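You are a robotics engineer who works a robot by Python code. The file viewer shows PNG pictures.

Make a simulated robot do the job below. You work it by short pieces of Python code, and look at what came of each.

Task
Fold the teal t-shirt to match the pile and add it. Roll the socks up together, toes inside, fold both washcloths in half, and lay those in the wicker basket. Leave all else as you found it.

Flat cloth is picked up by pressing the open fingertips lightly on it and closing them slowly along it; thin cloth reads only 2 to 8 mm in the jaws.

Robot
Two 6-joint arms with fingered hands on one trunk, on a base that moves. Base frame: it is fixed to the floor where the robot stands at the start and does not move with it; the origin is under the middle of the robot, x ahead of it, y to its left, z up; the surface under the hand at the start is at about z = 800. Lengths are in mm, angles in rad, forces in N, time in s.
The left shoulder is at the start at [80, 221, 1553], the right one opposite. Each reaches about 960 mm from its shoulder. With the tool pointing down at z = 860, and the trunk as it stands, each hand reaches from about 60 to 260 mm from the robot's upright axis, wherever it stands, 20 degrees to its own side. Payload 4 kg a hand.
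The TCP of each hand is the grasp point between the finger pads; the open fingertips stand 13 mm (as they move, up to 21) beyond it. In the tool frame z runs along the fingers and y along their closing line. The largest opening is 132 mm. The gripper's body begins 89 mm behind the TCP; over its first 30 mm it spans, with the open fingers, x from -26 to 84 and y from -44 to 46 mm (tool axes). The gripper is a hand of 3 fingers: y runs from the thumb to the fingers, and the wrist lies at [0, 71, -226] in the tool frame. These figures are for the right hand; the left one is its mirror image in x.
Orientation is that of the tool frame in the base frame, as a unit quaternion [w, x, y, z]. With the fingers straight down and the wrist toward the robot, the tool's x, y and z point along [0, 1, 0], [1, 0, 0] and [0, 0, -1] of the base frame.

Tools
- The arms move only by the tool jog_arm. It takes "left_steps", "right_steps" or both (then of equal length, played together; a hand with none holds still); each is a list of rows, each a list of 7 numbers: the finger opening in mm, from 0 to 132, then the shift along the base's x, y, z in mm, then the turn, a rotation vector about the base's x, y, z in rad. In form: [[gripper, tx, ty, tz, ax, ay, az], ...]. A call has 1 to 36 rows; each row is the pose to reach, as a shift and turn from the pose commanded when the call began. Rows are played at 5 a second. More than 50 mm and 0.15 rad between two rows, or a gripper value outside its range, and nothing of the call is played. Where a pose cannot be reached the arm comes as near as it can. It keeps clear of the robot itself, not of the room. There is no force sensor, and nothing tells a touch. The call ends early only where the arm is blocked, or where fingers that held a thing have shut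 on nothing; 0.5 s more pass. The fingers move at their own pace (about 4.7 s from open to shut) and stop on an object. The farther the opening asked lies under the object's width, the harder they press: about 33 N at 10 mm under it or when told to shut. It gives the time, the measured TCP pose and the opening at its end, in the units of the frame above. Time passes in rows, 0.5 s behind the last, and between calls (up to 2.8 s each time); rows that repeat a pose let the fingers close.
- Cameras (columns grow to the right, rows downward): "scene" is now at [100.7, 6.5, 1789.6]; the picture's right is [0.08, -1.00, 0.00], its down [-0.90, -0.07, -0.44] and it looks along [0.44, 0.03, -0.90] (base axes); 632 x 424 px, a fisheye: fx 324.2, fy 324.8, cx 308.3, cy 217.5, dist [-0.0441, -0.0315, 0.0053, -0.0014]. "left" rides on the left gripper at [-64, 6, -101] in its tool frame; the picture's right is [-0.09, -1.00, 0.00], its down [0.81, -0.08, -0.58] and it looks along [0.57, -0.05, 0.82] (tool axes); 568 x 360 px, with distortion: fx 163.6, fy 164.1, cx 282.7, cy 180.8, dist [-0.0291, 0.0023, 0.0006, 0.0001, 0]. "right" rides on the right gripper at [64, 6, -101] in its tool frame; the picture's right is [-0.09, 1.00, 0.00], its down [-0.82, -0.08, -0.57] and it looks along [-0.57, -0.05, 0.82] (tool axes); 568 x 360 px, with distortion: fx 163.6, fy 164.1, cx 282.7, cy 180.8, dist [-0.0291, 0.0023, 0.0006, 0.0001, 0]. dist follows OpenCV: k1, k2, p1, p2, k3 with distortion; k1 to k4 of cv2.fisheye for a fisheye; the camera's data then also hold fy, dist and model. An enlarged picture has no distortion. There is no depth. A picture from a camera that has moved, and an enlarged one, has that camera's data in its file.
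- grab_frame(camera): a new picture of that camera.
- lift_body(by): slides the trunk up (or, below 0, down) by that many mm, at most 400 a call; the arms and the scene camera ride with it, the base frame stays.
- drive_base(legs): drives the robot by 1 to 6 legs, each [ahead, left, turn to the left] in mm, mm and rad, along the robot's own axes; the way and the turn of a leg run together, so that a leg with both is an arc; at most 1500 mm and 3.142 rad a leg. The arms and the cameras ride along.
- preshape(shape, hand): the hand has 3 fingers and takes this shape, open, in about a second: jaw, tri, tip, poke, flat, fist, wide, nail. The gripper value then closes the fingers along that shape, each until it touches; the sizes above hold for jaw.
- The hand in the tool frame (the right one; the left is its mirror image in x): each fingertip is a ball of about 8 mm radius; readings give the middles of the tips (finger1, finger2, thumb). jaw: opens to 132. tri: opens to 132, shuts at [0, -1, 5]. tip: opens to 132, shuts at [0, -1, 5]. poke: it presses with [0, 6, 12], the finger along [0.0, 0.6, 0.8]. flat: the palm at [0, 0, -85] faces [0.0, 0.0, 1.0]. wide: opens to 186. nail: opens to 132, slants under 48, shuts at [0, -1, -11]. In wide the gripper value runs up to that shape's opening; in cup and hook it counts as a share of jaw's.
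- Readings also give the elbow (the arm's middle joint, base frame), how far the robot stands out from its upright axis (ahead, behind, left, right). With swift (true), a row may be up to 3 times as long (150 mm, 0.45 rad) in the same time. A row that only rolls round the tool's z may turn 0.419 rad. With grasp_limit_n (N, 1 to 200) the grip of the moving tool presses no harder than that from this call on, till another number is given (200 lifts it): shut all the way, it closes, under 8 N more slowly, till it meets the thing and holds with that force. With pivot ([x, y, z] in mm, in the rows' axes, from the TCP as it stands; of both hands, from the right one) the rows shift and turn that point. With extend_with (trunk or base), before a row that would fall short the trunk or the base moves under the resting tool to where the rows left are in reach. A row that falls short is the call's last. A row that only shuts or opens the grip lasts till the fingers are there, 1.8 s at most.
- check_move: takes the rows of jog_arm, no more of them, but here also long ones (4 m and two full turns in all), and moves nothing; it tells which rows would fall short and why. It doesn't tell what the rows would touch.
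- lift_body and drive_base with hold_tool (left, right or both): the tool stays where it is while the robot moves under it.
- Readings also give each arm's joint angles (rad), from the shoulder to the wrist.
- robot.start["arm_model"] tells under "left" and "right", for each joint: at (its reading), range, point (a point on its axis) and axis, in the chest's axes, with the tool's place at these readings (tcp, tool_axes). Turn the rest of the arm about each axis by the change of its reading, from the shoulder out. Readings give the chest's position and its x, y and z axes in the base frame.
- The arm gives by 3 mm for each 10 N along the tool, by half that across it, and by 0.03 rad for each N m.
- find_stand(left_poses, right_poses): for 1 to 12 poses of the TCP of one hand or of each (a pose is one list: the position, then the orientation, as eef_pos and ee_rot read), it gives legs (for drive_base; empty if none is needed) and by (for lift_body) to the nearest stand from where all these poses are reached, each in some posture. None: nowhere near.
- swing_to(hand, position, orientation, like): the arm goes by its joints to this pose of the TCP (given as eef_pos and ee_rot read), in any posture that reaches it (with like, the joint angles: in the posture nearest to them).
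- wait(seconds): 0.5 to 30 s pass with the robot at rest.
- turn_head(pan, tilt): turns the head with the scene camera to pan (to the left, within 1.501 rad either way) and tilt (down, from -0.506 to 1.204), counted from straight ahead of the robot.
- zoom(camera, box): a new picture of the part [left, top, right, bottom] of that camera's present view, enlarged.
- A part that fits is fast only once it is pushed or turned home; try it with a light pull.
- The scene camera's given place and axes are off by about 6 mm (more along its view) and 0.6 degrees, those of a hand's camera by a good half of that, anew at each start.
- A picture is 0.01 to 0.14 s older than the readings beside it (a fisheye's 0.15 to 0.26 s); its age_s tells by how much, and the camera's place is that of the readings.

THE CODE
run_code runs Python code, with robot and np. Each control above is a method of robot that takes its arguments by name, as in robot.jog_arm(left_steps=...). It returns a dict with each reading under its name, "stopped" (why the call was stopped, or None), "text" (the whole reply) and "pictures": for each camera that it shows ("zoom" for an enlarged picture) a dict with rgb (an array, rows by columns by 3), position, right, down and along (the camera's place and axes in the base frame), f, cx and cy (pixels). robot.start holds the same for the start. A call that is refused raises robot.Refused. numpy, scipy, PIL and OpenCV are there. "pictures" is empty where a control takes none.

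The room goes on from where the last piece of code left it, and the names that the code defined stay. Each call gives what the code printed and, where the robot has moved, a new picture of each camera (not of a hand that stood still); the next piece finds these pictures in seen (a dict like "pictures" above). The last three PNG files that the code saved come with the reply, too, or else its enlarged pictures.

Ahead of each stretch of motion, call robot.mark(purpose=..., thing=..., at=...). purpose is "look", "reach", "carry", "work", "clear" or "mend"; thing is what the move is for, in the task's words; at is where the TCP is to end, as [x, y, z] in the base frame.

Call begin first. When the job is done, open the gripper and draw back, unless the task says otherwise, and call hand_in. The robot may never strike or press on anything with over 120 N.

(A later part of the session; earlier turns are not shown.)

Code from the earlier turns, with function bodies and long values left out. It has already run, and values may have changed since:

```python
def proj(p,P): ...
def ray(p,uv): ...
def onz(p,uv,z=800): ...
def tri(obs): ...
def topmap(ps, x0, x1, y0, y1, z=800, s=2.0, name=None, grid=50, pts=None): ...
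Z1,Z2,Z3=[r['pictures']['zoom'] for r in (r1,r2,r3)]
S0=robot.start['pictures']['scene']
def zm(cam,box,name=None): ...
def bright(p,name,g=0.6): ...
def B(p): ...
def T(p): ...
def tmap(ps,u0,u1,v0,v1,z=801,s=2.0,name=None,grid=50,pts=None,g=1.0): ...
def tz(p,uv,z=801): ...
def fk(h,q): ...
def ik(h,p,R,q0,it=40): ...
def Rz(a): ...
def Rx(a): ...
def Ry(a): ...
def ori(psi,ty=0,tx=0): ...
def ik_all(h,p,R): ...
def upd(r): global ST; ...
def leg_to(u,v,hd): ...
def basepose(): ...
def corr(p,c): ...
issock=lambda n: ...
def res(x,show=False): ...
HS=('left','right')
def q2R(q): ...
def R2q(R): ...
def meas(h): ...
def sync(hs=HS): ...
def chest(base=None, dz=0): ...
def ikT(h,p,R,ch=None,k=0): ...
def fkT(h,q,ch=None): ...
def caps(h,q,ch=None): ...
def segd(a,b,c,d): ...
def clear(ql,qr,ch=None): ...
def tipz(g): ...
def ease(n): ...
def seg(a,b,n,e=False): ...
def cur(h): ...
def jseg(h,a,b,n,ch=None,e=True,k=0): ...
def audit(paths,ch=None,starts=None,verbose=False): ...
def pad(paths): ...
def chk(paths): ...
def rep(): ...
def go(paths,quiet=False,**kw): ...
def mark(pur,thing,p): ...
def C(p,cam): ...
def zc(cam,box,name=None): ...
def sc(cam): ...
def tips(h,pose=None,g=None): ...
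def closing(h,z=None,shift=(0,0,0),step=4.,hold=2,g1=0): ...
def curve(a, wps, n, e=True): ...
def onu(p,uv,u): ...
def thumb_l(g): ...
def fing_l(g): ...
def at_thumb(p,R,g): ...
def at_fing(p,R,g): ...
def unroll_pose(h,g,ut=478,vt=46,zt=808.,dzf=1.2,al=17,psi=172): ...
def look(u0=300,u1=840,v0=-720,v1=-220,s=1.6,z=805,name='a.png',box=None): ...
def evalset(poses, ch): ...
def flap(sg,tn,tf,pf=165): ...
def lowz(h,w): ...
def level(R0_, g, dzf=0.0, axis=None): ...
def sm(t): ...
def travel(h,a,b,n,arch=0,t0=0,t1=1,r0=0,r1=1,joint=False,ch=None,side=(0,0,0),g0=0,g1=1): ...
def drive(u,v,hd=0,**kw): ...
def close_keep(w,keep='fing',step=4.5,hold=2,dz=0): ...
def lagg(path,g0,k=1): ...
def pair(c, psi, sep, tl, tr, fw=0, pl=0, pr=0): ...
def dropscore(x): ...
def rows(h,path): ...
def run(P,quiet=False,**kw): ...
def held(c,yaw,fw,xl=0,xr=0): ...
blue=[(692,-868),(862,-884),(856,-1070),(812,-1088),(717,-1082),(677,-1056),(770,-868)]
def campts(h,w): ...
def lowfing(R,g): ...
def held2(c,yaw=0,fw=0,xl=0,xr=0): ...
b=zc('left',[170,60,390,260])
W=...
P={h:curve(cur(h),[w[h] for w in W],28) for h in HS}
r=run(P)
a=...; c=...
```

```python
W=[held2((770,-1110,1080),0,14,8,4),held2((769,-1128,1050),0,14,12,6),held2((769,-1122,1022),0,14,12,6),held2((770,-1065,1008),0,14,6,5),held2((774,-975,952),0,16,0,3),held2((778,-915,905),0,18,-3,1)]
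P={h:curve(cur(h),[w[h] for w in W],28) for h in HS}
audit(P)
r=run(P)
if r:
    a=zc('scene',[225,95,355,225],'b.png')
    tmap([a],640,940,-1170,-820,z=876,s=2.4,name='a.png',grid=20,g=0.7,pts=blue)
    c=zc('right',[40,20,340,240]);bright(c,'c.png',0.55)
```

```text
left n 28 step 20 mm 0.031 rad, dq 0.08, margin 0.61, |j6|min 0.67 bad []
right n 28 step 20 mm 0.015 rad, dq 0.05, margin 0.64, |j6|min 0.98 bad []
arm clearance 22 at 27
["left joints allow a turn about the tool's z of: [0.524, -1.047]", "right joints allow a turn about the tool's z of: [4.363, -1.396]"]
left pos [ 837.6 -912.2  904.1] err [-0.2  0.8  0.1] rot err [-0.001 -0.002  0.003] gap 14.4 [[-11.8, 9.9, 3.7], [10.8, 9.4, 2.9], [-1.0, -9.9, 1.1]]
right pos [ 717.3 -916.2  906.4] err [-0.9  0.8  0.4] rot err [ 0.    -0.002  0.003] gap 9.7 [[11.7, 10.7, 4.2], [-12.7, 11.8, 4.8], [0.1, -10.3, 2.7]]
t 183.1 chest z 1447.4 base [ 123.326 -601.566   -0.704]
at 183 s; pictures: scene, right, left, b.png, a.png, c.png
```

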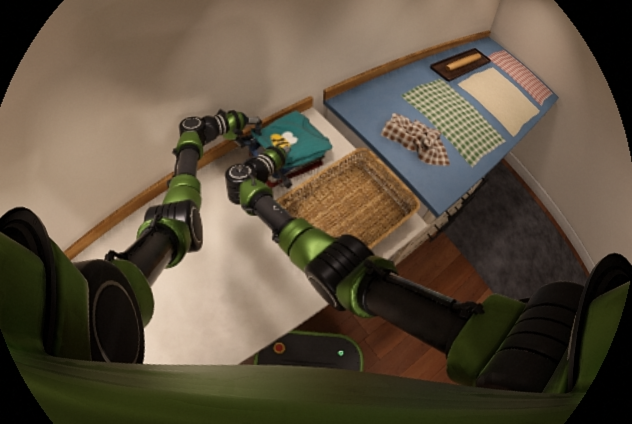

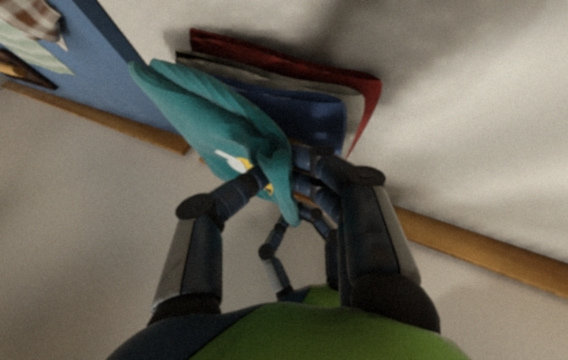

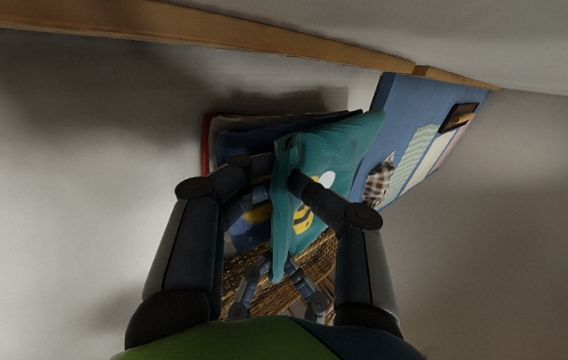

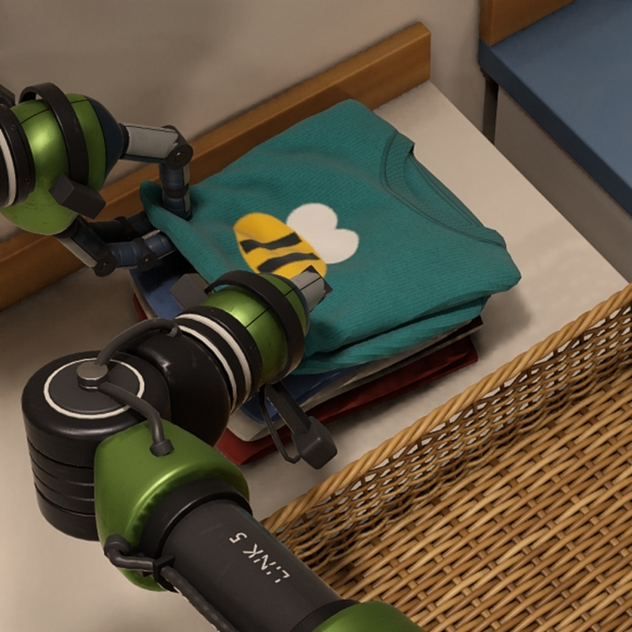

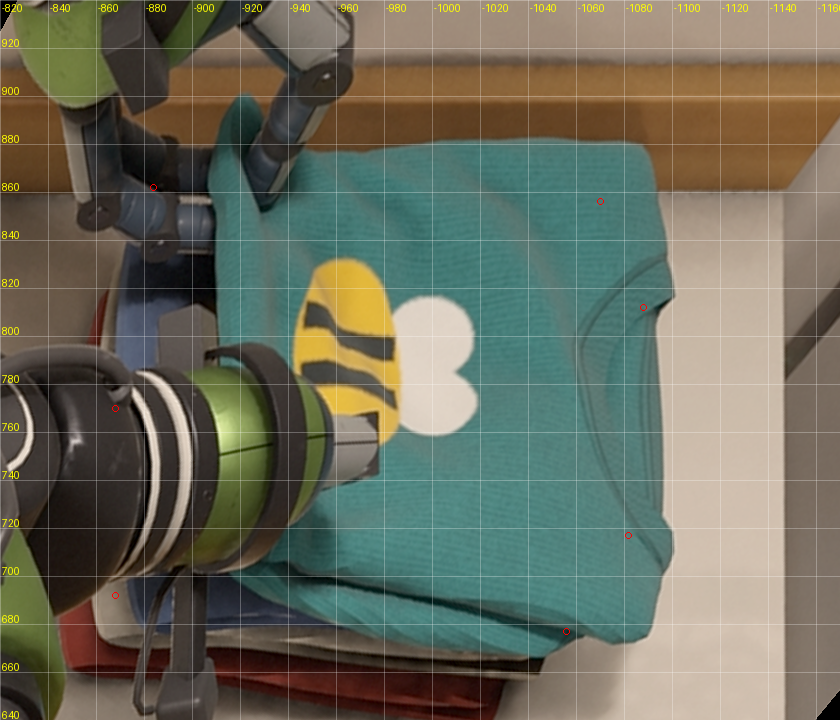

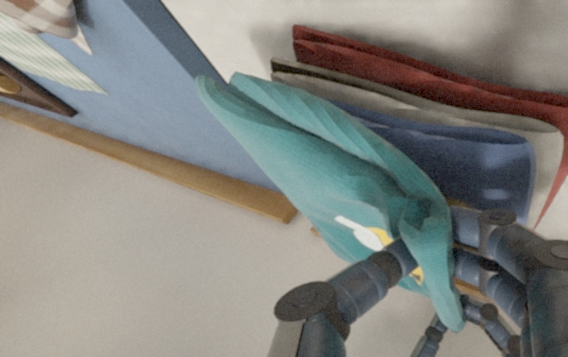

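```python
W=held2((774,-889,887),-1,18,-4,-2)
print(campts('right',W['right'])[:,2].min(),lowz('right',W['right']),lowz('left',W['left']))
P={h:seg(cur(h),W[h],6,True) for h in HS};audit(P)
r=run(P)
a=zc('scene',[225,95,355,225],'b.png')
tmap([a],640,940,-1170,-820,z=885,s=2.4,name='a.png',grid=20,g=0.7,pts=blue)
c=zc('right',[40,20,340,240]);bright(c,'c.png',0.55)
```

```text
914.3476880976924 867.7228767237135 869.2441734379604
left n 6 step 6 mm 0.006 rad, dq 0.01, margin 0.69, |j6|min 1.10 bad []
right n 6 step 7 mm 0.013 rad, dq 0.07, margin 0.33, |j6|min 1.25 bad []
arm clearance 11 at 5
["left joints allow a turn about the tool's z of: [0.524, -0.873]", "right joints allow a turn about the tool's z of: [0.0, -1.396]"]
left pos [ 833.5 -887.7  886.5] err [-0.3  0.3  0.5] rot err [-0.001 -0.005  0.   ] gap 14.4 [[-11.8, 9.9, 3.7], [10.8, 9.4, 2.9], [-1.0, -9.9, 1.1]]
right pos [ 714.  -889.8  888.2] err [-0.1  0.2  0.2] rot err [-0.005  0.005  0.002] gap 9.7 [[11.7, 10.7, 4.2], [-12.7, 11.8, 4.8], [0.1, -10.3, 2.7]]
t 184.8 chest z 1447.4 base [ 123.326 -601.566   -0.704]
at 185 s; pictures: scene, right, left, b.png, a.png, c.png
```

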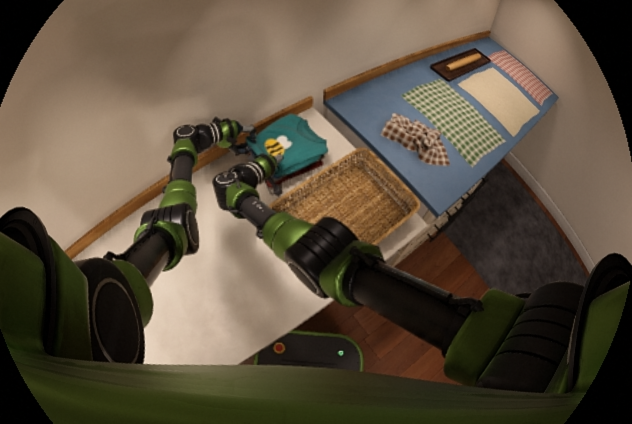

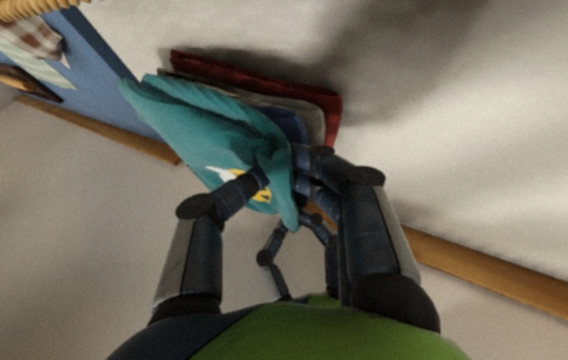

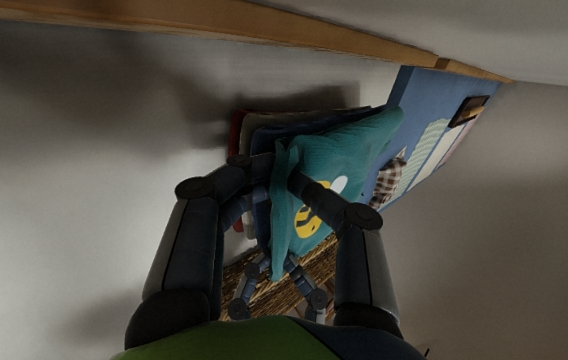

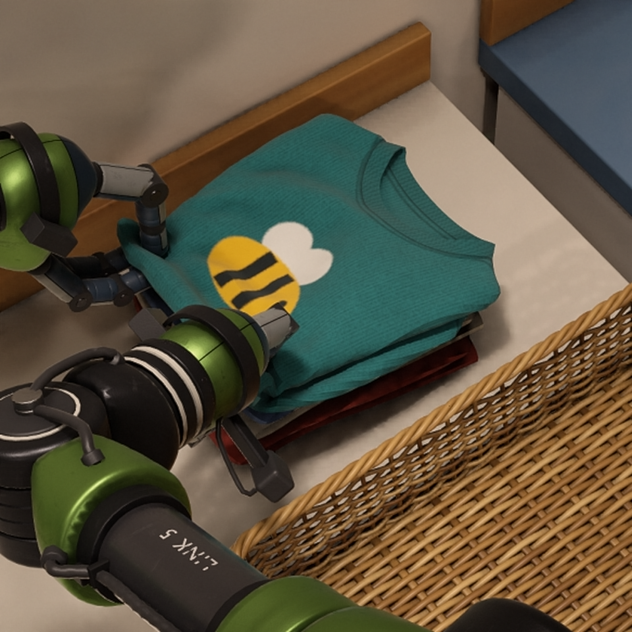

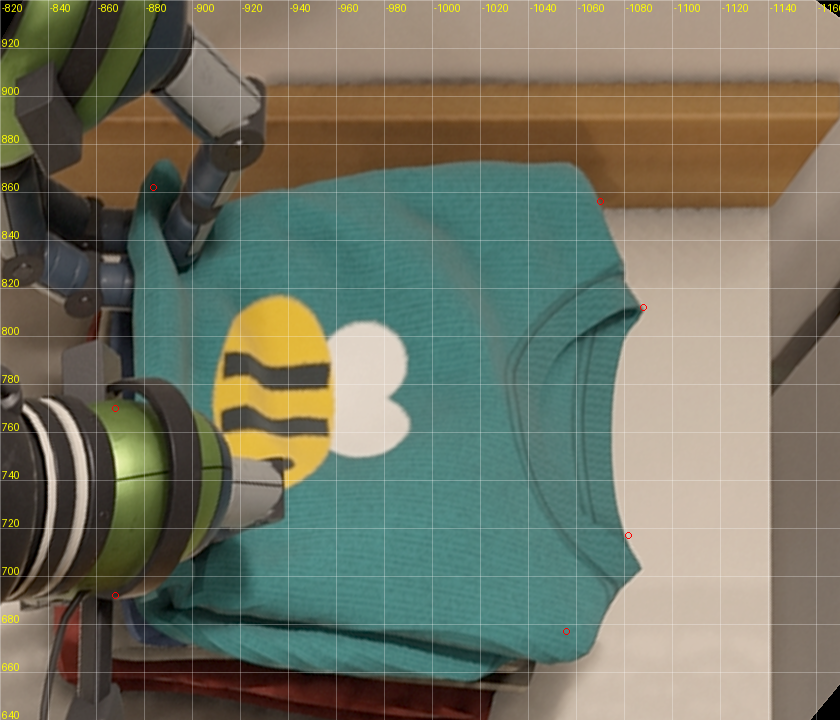

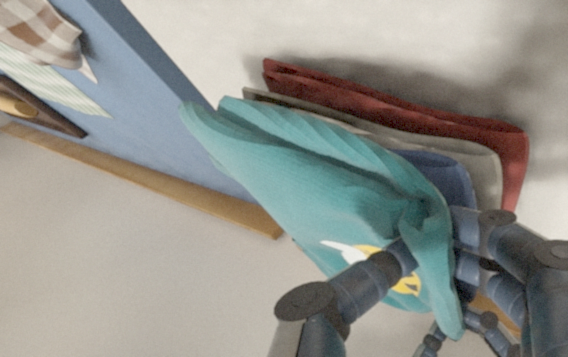

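```python
P={}
for h,d,m in(('left',[-10,135,70],[2,34,16]),('right',[-135,45,72],[-14,30,20])):
    a=cur(h);w1=(a[0]+[0,2,4],a[1],40)
    P[h]=seg((a[0],a[1],8),w1,6)+curve(w1,[(a[0]+m,a[1],44),(a[0]+d,a[1],44)],8)
audit(P)
mark('clear','teal t-shirt',P['right'][-1][0])
r=run(P)
if r:
    a=zc('scene',[235,100,345,200],'a.png')
    b=zc('left',[280,60,425,200]);bright(b,'b.png',0.6)
    c=zc('right',[175,75,330,200]);bright(c,'c.png',0.6)
```

```text
left n 14 step 24 mm 0.000 rad, dq 0.09, margin 0.54, |j6|min 1.15 bad []
right n 14 step 27 mm 0.000 rad, dq 0.17, margin 0.35, |j6|min 1.29 bad []
arm clearance -6 at 7
["left joints allow a turn about the tool's z of: [0.873, -1.047]", "right joints allow a turn about the tool's z of: [0.698, -1.396]"]
left pos [ 823.6 -752.1  956.6] err [-0.2  0.9  0.6] rot err [-0.001 -0.005  0.002] gap 42.8 [[-11.4, 30.3, 5.9], [11.5, 30.4, 5.3], [-0.3, -30.8, 3.7]]
right pos [ 578.1 -844.6  960.8] err [-1.   0.4  0.8] rot err [-0.005  0.005  0.002] gap 41.8 [[12.2, 29.3, 5.4], [-11.6, 29.7, 6.4], [0.1, -30.9, 5.3]]
t 190.1 chest z 1447.4 base [ 123.326 -601.566   -0.704]
at 190 s; pictures: scene, right, left, a.png, b.png, c.png
```

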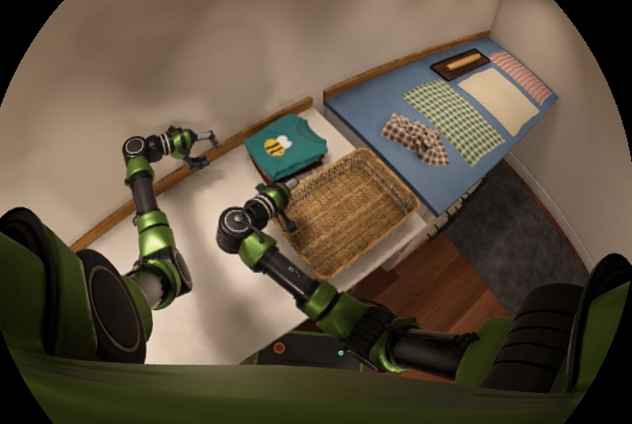

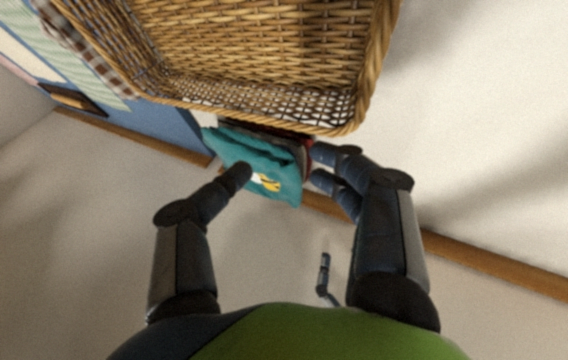

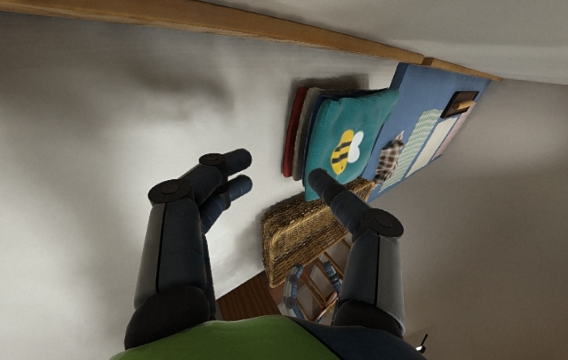

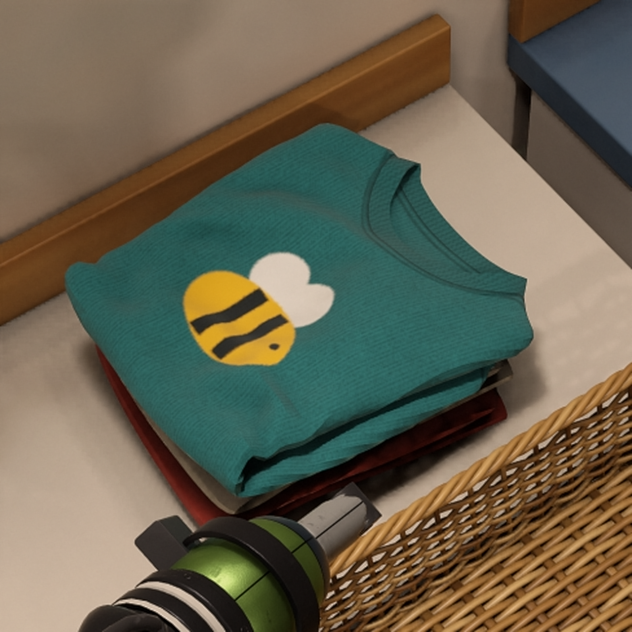

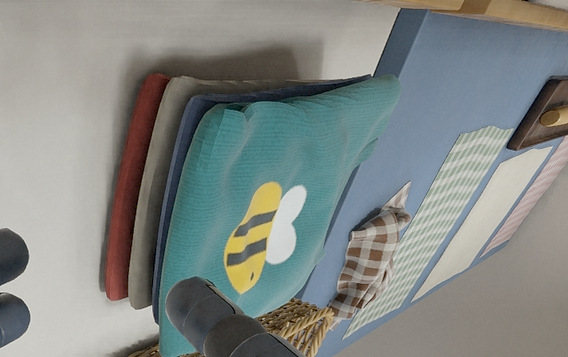

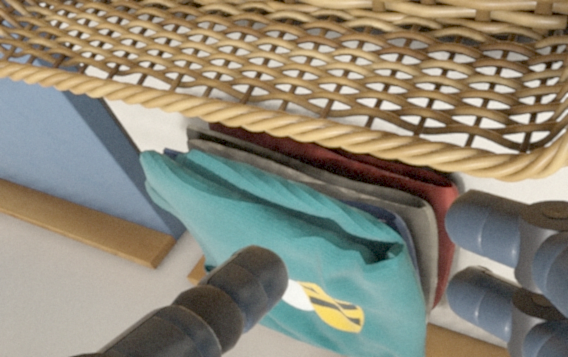

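```python
for n,o in dict(eye=[(a,(274,347)),(b,(252,277))],str1=[(a,(194,326)),(b,(236,232))],str1b=[(a,(264,293)),(b,(274,215))],wingnotch=[(a,(310,283)),(b,(290,222))],nearSh=[(a,(531,340)),(c,(143,155))],nose=[(a,(243,490)),(c,(402,247))],hemend=[(a,(488,372)),(c,(183,153))],farSh=[(a,(328,125)),(b,(395,78))],farnose=[(a,(70,270)),(b,(222,106))]).items():
    X,e=tri(o);print(n,T(X).round(1),np.round(e,1))
tmap([a],640,940,-1170,-820,z=882,s=2.4,name='a.png',grid=20,g=0.7,pts=blue)
Apile=a
```

```text
eye [ 743.4 -937.5  890.4] [1.3 1.3]
str1 [ 784.4 -909.5  886.4] [2.1 2.1]
str1b [ 785.2 -957.4  880.3] [2. 2.]
wingnotch [ 775.1 -982.8  880.5] [2.4 2.4]
nearSh [  674.3 -1071.    869.2] [2.1 2.1]
nose [ 685.1 -878.8  872.7] [1.6 1.6]
hemend [  674.9 -1042.5   859.5] [3.5 3.5]
farSh [  872.  -1062.3   876.6] [2.8 2.8]
farnose [ 861.3 -872.9  884.1] [3. 3.]
at 190 s; pictures: a.png
```

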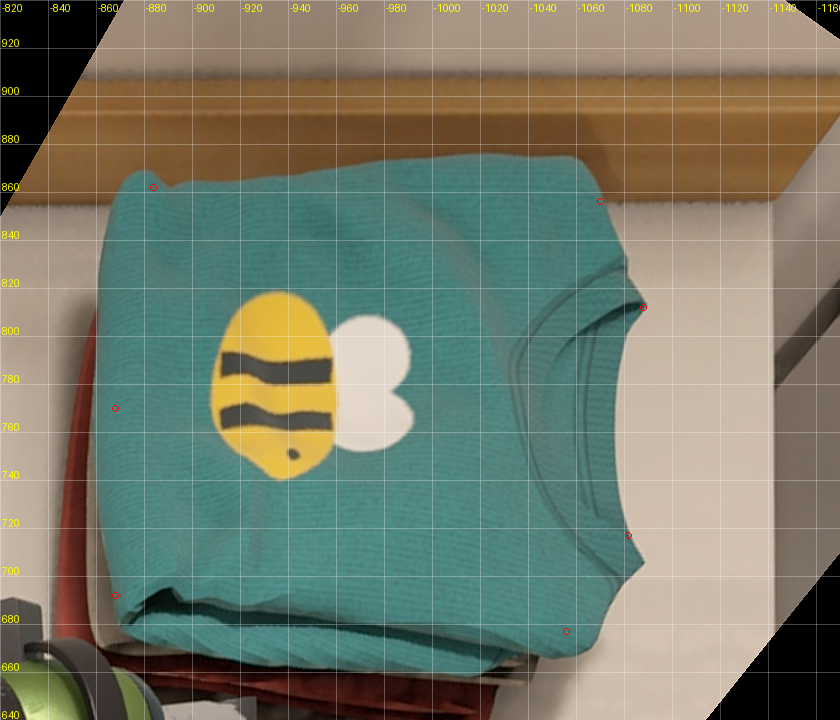

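```python
cZ1=C(Z1,'scene')
tmap([C(S0,'scene'),cZ1],280,960,-240,420,z=803,s=1.5,name='a.png',g=0.8)
def rollori(s,t,psi_off=0):
    # fingers behind, thumb ahead; s = way of rolling (deg); t<0 wrist behind, t>0 wrist ahead
    return Rz(s)@Ry(t)@ori(180+psi_off)
for bu in(-80,-30,20):
  for bv in(-120,-60,0):
    for hd in(0,15):
      ch=chest((bu,bv,np.radians(hd)));row=[]
      for p,s in(((365,-25,820),35),((480,55,825),35),((525,130,830),90),((525,260,835),90)):
        e=evalset([{'left':(p,rollori(s,t))} for t in(-45,-20,0,25,50)],ch);row.append('   none   ' if e is None else '%5.2f %4.2f'%(e[0],e[2]))
      e=evalset([{'left':((646,175,815),ori(-90)),'right':((480,-108,815),ori(195))},{'left':((525,255,820),ori(-90)),'right':((359,-28,820),ori(195))}],ch)
      print(bu,bv,hd,' | '.join(row),'stack',None if e is None else np.round(e,2))
```

```text
-80 -120 0  0.43 1.30 |    none    |    none    |    none    stack None
-80 -120 15  0.55 1.23 |    none    |    none    |    none    stack None
-80 -60 0  0.43 1.38 |    none    |    none    |    none    stack None
-80 -60 15  0.53 1.32 |    none    |    none    |    none    stack None
-80 0 0  0.36 1.44 |    none    |    none    |    none    stack None
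-80 0 15  0.46 1.32 |    none    |    none    |    none    stack None
-30 -120 0  0.38 1.35 |  0.41 1.05 |    none    |  0.37 1.42 stack None
-30 -120 15  0.45 1.31 |    none    |    none    |    none    stack None
-30 -60 0  0.31 1.44 |  0.52 1.18 |    none    |  0.27 1.48 stack None
-30 -60 15  0.43 1.38 |    none    |    none    |    none    stack None
-30 0 0  0.25 1.51 |  0.57 1.28 |    none    |  0.19 1.51 stack None
-30 0 15  0.37 1.43 |    none    |    none    |    none    stack None
20 -120 0  0.24 1.40 |  0.42 1.10 |  0.11 1.56 |  0.35 1.48 stack [ 0.27 64.51  0.93]
20 -120 15  0.40 1.36 |  0.43 1.06 |    none    |  0.36 1.40 stack None
20 -60 0  0.18 1.51 |  0.43 1.24 |  0.03 1.56 |  0.23 1.56 stack [ 0.1  99.65  0.9 ]
20 -60 15  0.32 1.44 |  0.53 1.18 |    none    |  0.26 1.47 stack None
20 0 0  0.14 1.55 |  0.46 1.35 |    none    |  0.12 1.58 stack [-1.1000e-01  1.3234e+02  8.9000e-01]
20 0 15  0.27 1.50 |  0.59 1.28 |    none    |    none    stack None
at 190 s; pictures: a.png
```

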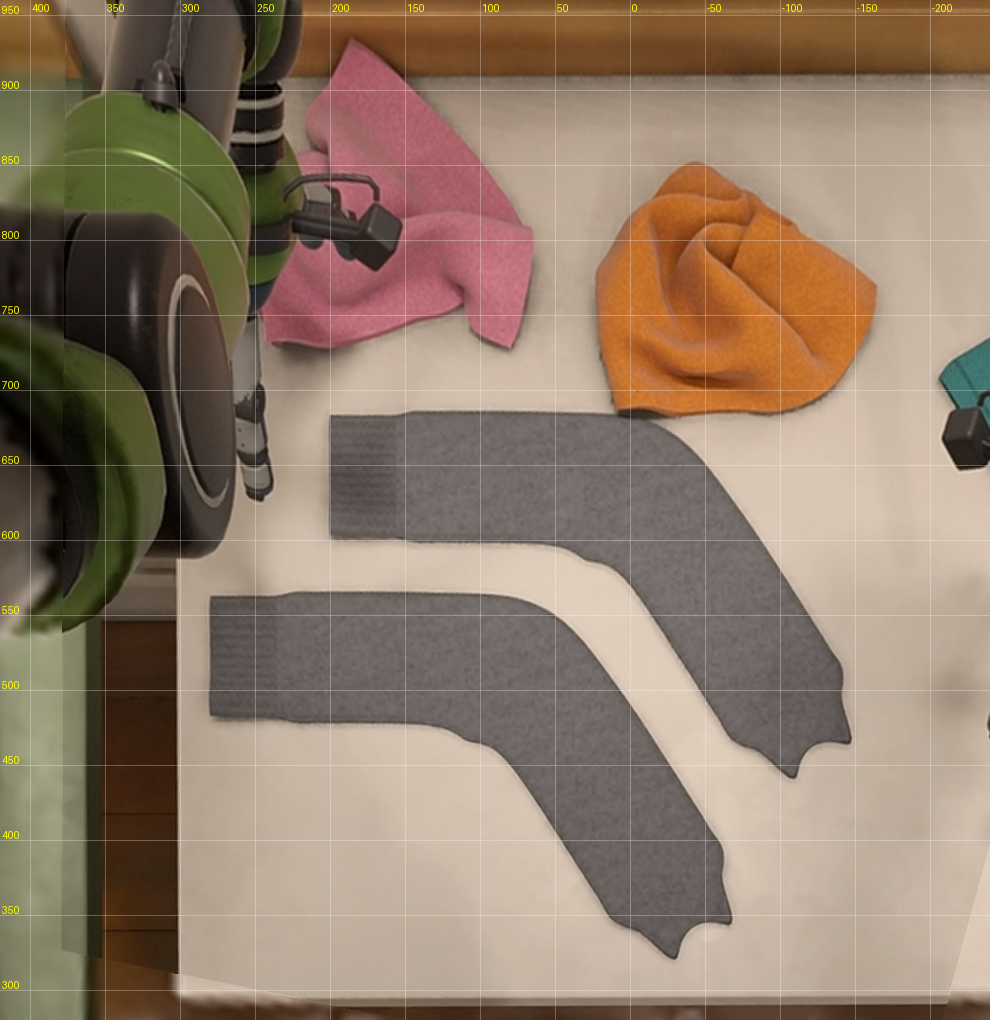

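```python
mark('reach','socks',[480,-108,815])
drive(40,-90,0);rep()
a=look(280,960,-300,340,s=1.5,z=803)
```

```text
None base [ 3.4828e+01 -9.5108e+01  1.6000e-02]
left pos [661.6 257.5 957. ] err [0. 0. 0.] rot err [0. 0. 0.] gap 42.8 [[-11.4, 30.3, 5.9], [11.5, 30.4, 5.3], [-0.3, -30.8, 3.7]]
right pos [539.4  25.7 961.1] err [0. 0. 0.] rot err [0. 0. 0.] gap 41.8 [[12.2, 29.3, 5.4], [-11.6, 29.7, 6.4], [0.1, -30.9, 5.3]]
t 193.6 chest z 1447.4 base [ 3.4828e+01 -9.5108e+01  1.6000e-02]
at 194 s; pictures: scene, right, left, a.png
```

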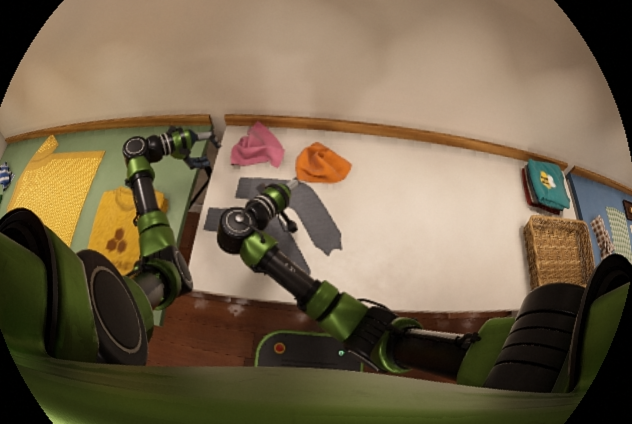

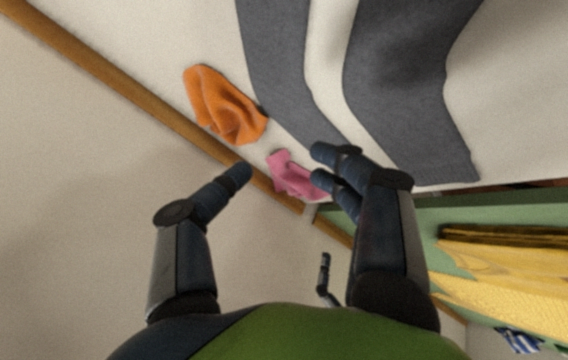

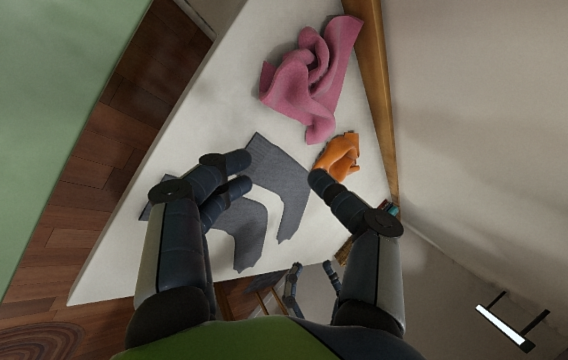

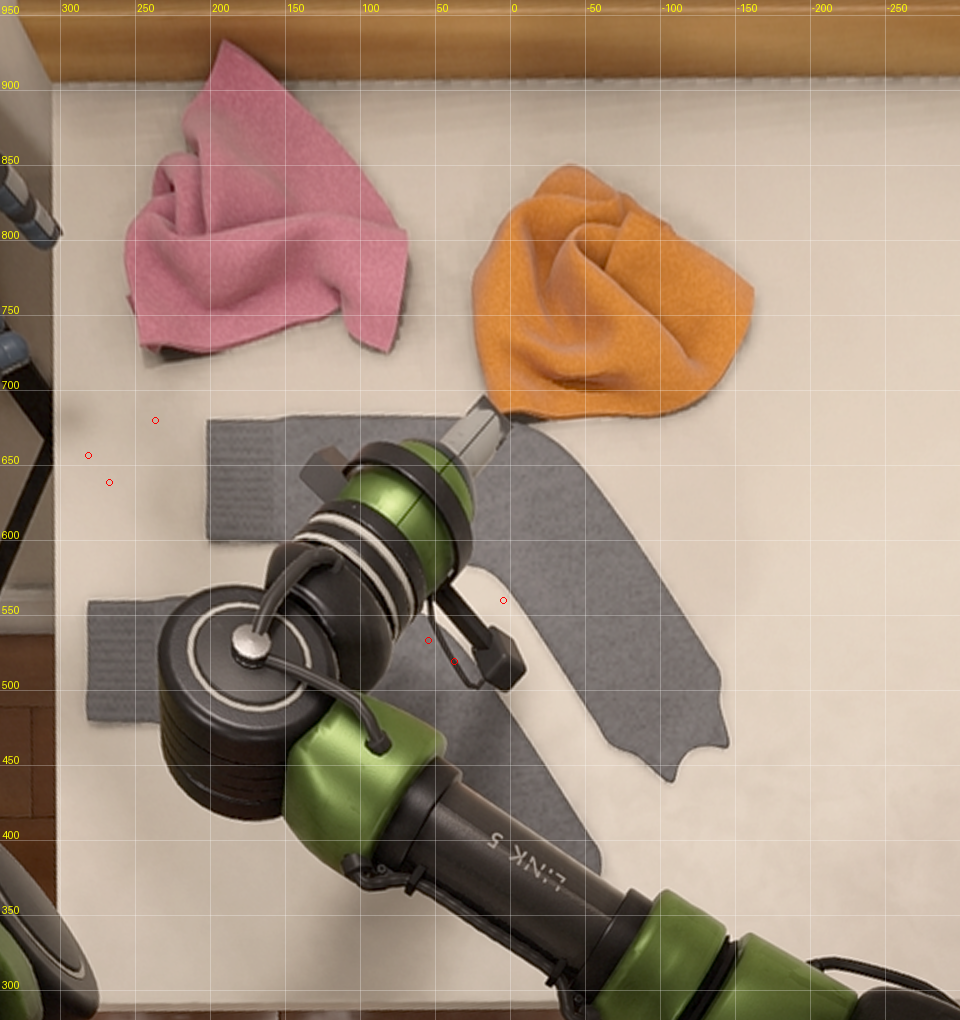

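```python
WL0=zc('left',[245,5,385,185]);WR0=zc('right',[170,50,345,215]);WS0=zc('scene',[222,105,362,200])
Rl=level(ori(90),34);Rr=level(ori(197),34)
wl=at_fing((640,194,808),Rl,34);wr=at_fing((469,-118,808),Rr,34)
pl_=(wl[0]+[0,0,45],Rl,34);pr_=(wr[0]+[0,0,45],Rr,34)
P={'left':travel('left',cur('left'),pl_,14,5,joint=True),'right':travel('right',cur('right'),pr_,14,5,joint=True)}
audit(P);print([round(lowz(h,w)) for h in HS for w in P[h][::3]])
mark('reach','socks',wr[0])
r=run(P)
if r:
    tmap([sc('left')],560,720,100,260,z=803,s=4,name='a.png',g=0.6,grid=20,pts=tips('left'))
    tmap([sc('right')],400,560,-190,-30,z=803,s=4,name='b.png',g=0.6,grid=20,pts=tips('right'))
```

```text
left n 14 step 13 mm 0.070 rad, dq 0.05, margin 0.33, |j6|min 1.50 bad []
right n 14 step 17 mm 0.120 rad, dq 0.13, margin 0.12, |j6|min 1.05 bad []
arm clearance 64 at 0
[927, 914, 891, 866, 848, 930, 920, 898, 871, 849]
["left joints allow a turn about the tool's z of: [0.873, -1.396]", "right joints allow a turn about the tool's z of: [1.745, 0.0]"]
left pos [640.5 168.1 856.6] err [ 0.5 -1.  -0.9] rot err [-0.001 -0.003  0.002] gap 34.6 [[-12.4, 24.8, 5.9], [12.1, 25.4, 5.0], [0.2, -26.8, 3.4]]
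right pos [ 493.1 -111.3  857. ] err [ 0.3 -0.6 -0.5] rot err [ 0.004 -0.003 -0.003] gap 33.1 [[11.6, 24.4, 5.7], [-12.4, 25.8, 5.4], [0.6, -27.3, 4.6]]
t 197.7 chest z 1447.4 base [ 3.4800e+01 -9.5204e+01  1.6000e-02]
at 198 s; pictures: scene, right, left, a.png, b.png
```

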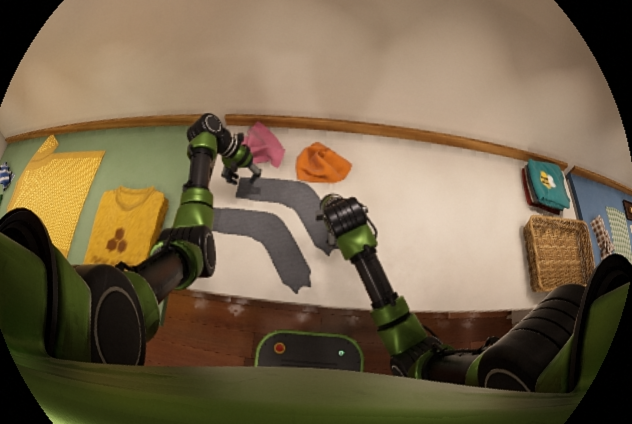

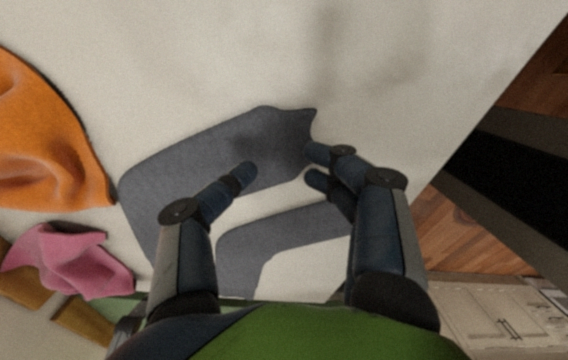

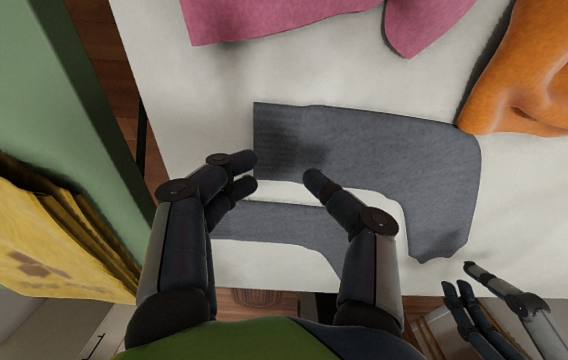

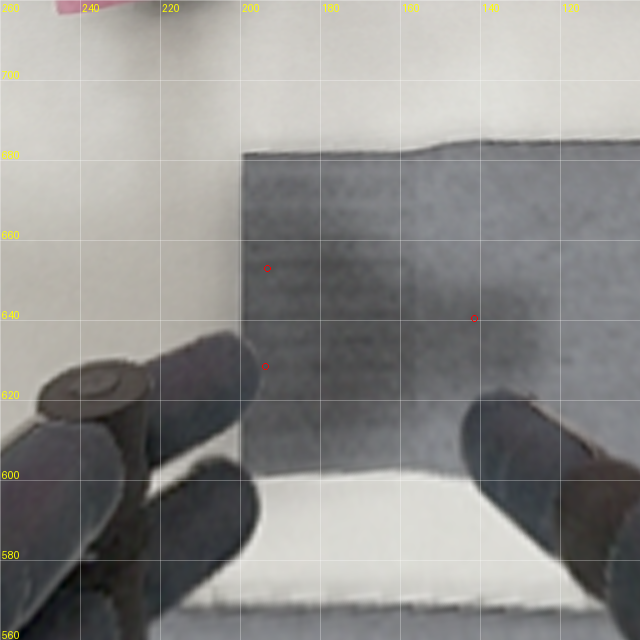

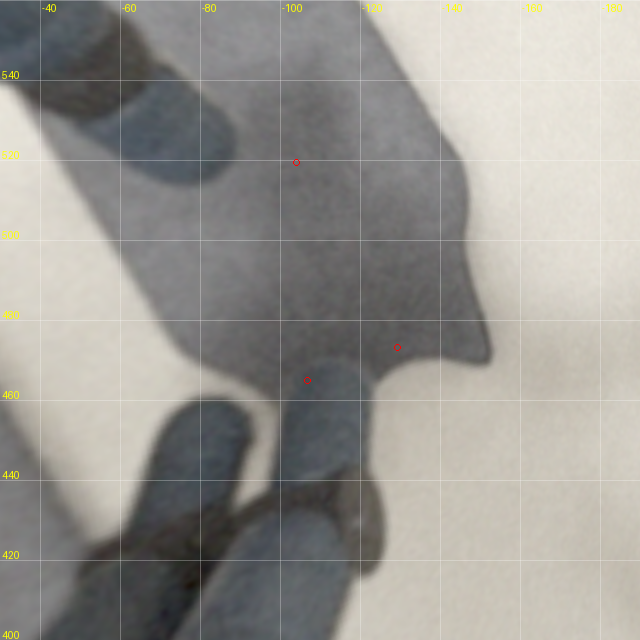

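```python
wl=at_fing((641,194,808.5),Rl,34);wr=at_fing((472,-115,808.5),Rr,34)
P={'left':seg(cur('left'),wl,5,True),'right':seg(cur('right'),wr,5,True)}
r=run(P);print(tips('left').round(1),tips('right').round(1))
P={h:lagg(close_keep(cur(h),'thumb',hold=3),34) for h in HS}
r=run(P)
c=zc('right',[190,90,380,260]);bright(c,'c.png',0.55)
b=zc('left',[190,90,380,260]);bright(b,'b.png',0.55)
a=look(280,760,-220,340,s=1.5,z=803)
```

```text
["left joints allow a turn about the tool's z of: [1.047, -1.396]", "right joints allow a turn about the tool's z of: [1.92, 0.0]"]
left pos [641.8 167.8 816. ] err [ 0.8 -1.3  3. ] rot err [-0.004 -0.004  0.002] gap 34.9 [[-11.9, 24.9, 4.3], [12.1, 25.4, 5.0], [-0.4, -25.8, 4.4]]
right pos [ 496.9 -108.9  816. ] err [ 1.1 -1.2  3. ] rot err [ 0.004 -0.011 -0.003] gap 33.1 [[11.6, 24.4, 5.7], [-12.4, 25.8, 5.4], [0.0, -25.7, 4.0]]
t 199.2 chest z 1447.8 base [ 3.4800e+01 -9.5204e+01  1.6000e-02]
[[653.6 192.8 812.1]
 [629.6 193.2 811.3]
 [642.2 142.  811.2]] [[ 476.8 -127.   810.5]
 [ 468.5 -104.5  810.8]
 [ 521.4 -101.4  811.8]]
["left joints allow a turn about the tool's z of: [1.047, -1.396]", "right joints allow a turn about the tool's z of: [2.094, 0.0]"]
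left pos [642.1 150.7 813.9] err [ 1.1 -1.4  1.2] rot err [-0.001 -0.003 -0.   ] gap 6.8 [[-11.8, 5.3, 3.1], [11.9, 7.2, 3.3], [-0.5, -4.3, -0.2]]
right pos [ 512.4 -104.1  813.3] err [ 0.3 -1.4  0.6] rot err [ 0.004 -0.003 -0.003] gap 9.0 [[12.0, 8.1, 3.2], [-11.9, 6.4, 2.9], [-0.2, -2.8, -1.7]]
t 201.7 chest z 1447.4 base [ 3.4800e+01 -9.5204e+01  1.6000e-02]
at 202 s; pictures: scene, right, left, c.png, b.png, a.png
```

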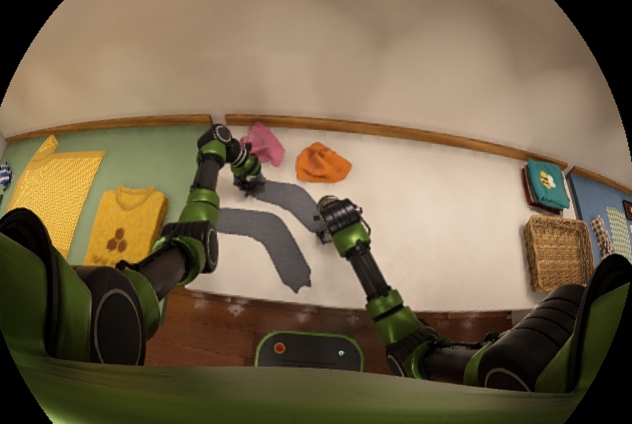

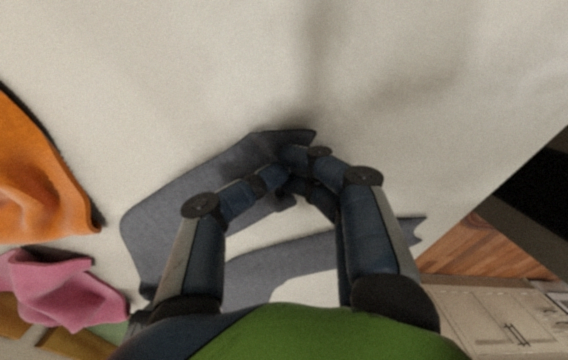

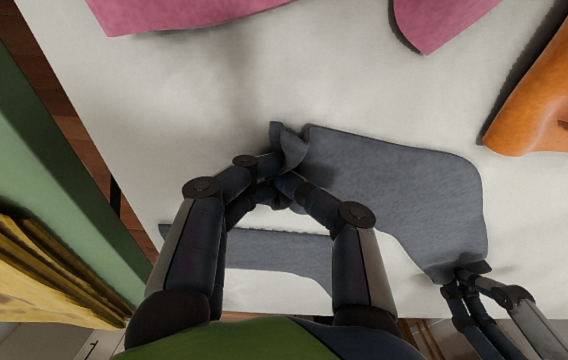

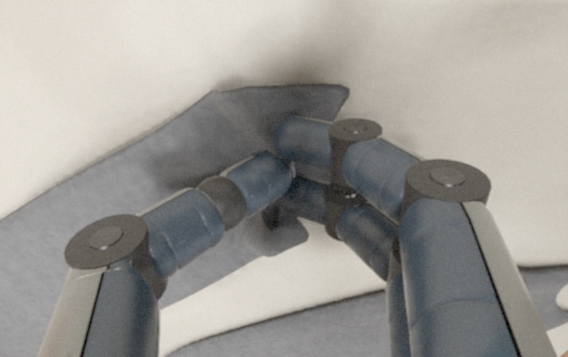

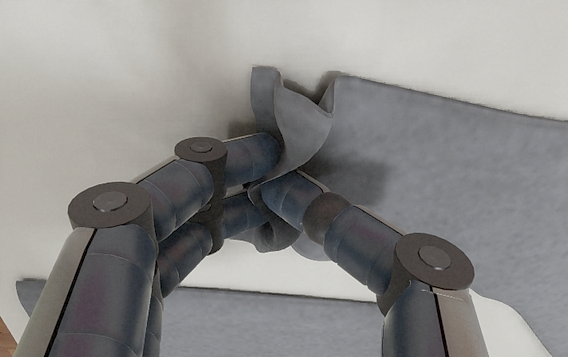

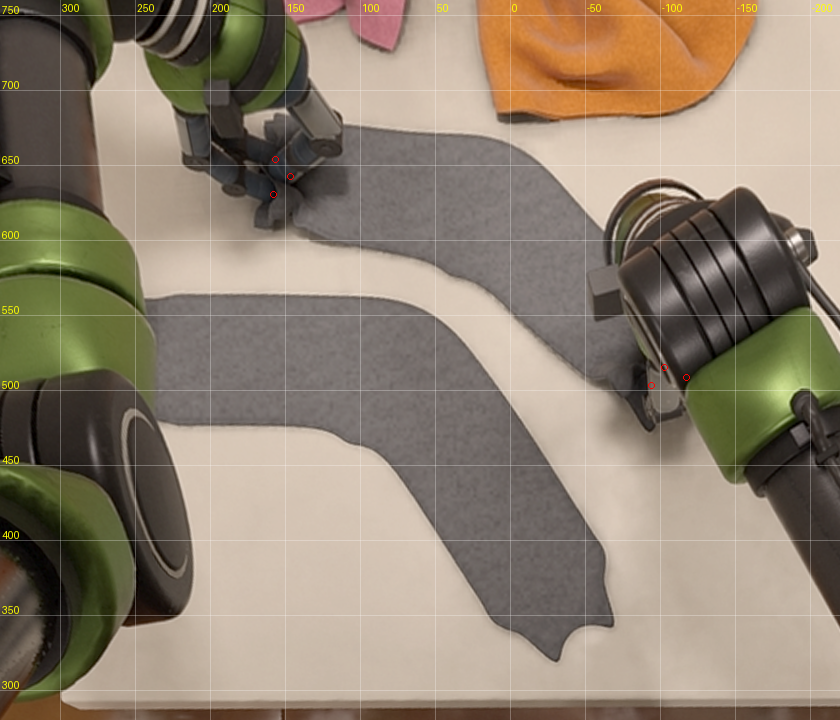

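```python
a=cur('left');b_=cur('right')
P={'left':curve(a,[((630,150,870),a[1],0),((570,190,892),a[1],0),((535,212,858),a[1],0)],12),
   'right':curve(b_,[((504,-92,870),b_[1],0),((440,-40,892),b_[1],0),((405,-17,858),b_[1],0)],12)}
audit(P)
mark('carry','socks',[391,-10,820])
r=run(P)
a=look(280,760,-220,340,s=1.5,z=803)
```

```text
left n 12 step 24 mm 0.000 rad, dq 0.09, margin 0.12, |j6|min 1.57 bad []
right n 12 step 25 mm 0.000 rad, dq 0.06, margin 0.13, |j6|min 0.96 bad []
arm clearance 114 at 11
["left joints allow a turn about the tool's z of: [0.175, -1.571]", "right joints allow a turn about the tool's z of: [1.396, -0.349]"]
left pos [535.7 211.1 857.1] err [ 0.7 -0.9 -0.9] rot err [-0.001 -0.003  0.002] gap 6.5 [[-11.8, 5.3, 3.1], [11.9, 7.2, 3.3], [-0.5, -4.3, -0.2]]
right pos [405.2 -18.3 857. ] err [ 0.2 -1.3 -1. ] rot err [-0.     0.004 -0.003] gap 8.6 [[12.0, 8.1, 3.2], [-11.9, 6.4, 2.9], [-0.2, -2.8, -1.7]]
t 204.8 chest z 1447.4 base [ 3.4800e+01 -9.5204e+01  1.6000e-02]
at 205 s; pictures: scene, right, left, a.png
```

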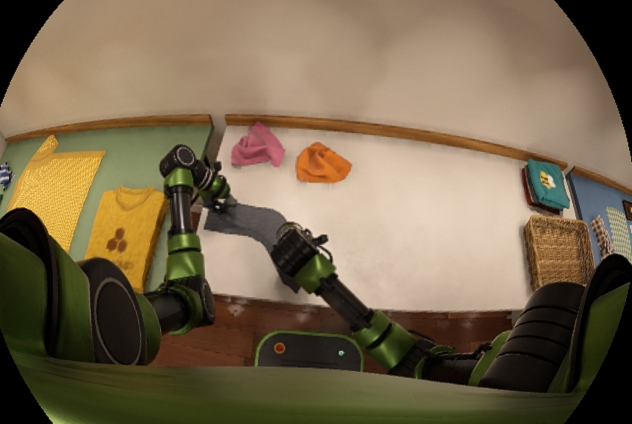

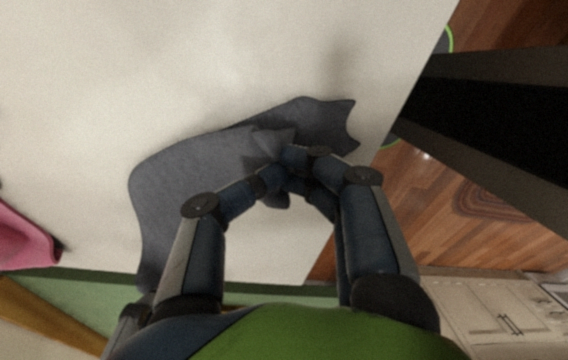

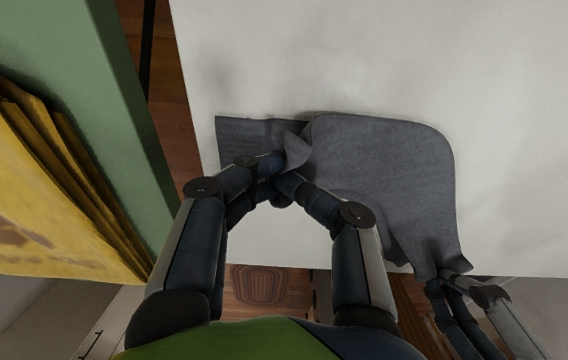

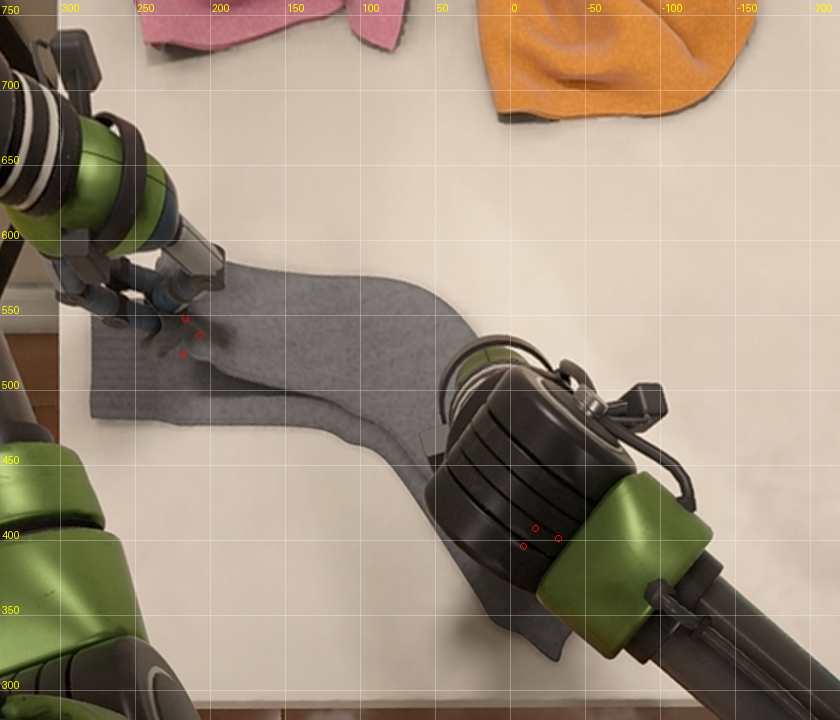

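```python
def open_keep(w,g1,keep='thumb',step=5.2):
    p,R,g=w;g=max(g,0);gs=list(np.arange(g+2*step,g1,step))+[g1];out=[]
    for x in gs:
        d={'fing':-1,'thumb':1,'mid':0}[keep]*(x-g)/2
        out.append((p+R[:,1]*d,R,x))
    return out
a=cur('left');b_=cur('right')
l0=(np.array([520,222,819.]),a[1],0);r0=(np.array([386,-13,819.]),b_[1],0)
P={'left':curve(a,[((524,218,838),a[1],0),l0],6),'right':curve(b_,[((392,-13,838),b_[1],0),r0],6)}
r=run(P,quiet=True)
mark('clear','socks',[386,-13,880])
P={h:lagg(open_keep(cur(h),50),0) for h in HS}
for h in HS:
    w=P[h][-1];P[h]+=[(w[0],w[1],50)];P[h]+=seg(P[h][-1],(w[0]+[0,0,45],w[1],50),4)
r=run(P)
a=look(280,640,-120,340,s=2,z=805)
c=zc('right',[150,60,400,280]);bright(c,'c.png',0.55)
b=zc('left',[190,70,480,290]);bright(b,'b.png',0.55)
```

```text
["left joints allow a turn about the tool's z of: [0.349, -1.571]", "right joints allow a turn about the tool's z of: [1.571, -0.349]"]
["left joints allow a turn about the tool's z of: [0.0, -1.745]", "right joints allow a turn about the tool's z of: [1.222, -0.349]"]
left pos [520.5 246.1 863.6] err [ 0.5 -0.9 -0.9] rot err [-0.001 -0.003  0.002] gap 50.4 [[-12.2, 32.6, 6.1], [11.9, 32.7, 5.0], [0.7, -35.0, 4.3]]
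right pos [362.1 -21.2 863.9] err [ 0.  -0.8 -0.6] rot err [-0.     0.004 -0.003] gap 50.4 [[11.4, 33.8, 5.1], [-12.6, 33.0, 4.6], [-0.2, -33.6, 4.1]]
t 209.7 chest z 1447.4 base [ 3.4800e+01 -9.5204e+01  1.6000e-02]
at 210 s; pictures: scene, right, left, a.png, c.png, b.png
```

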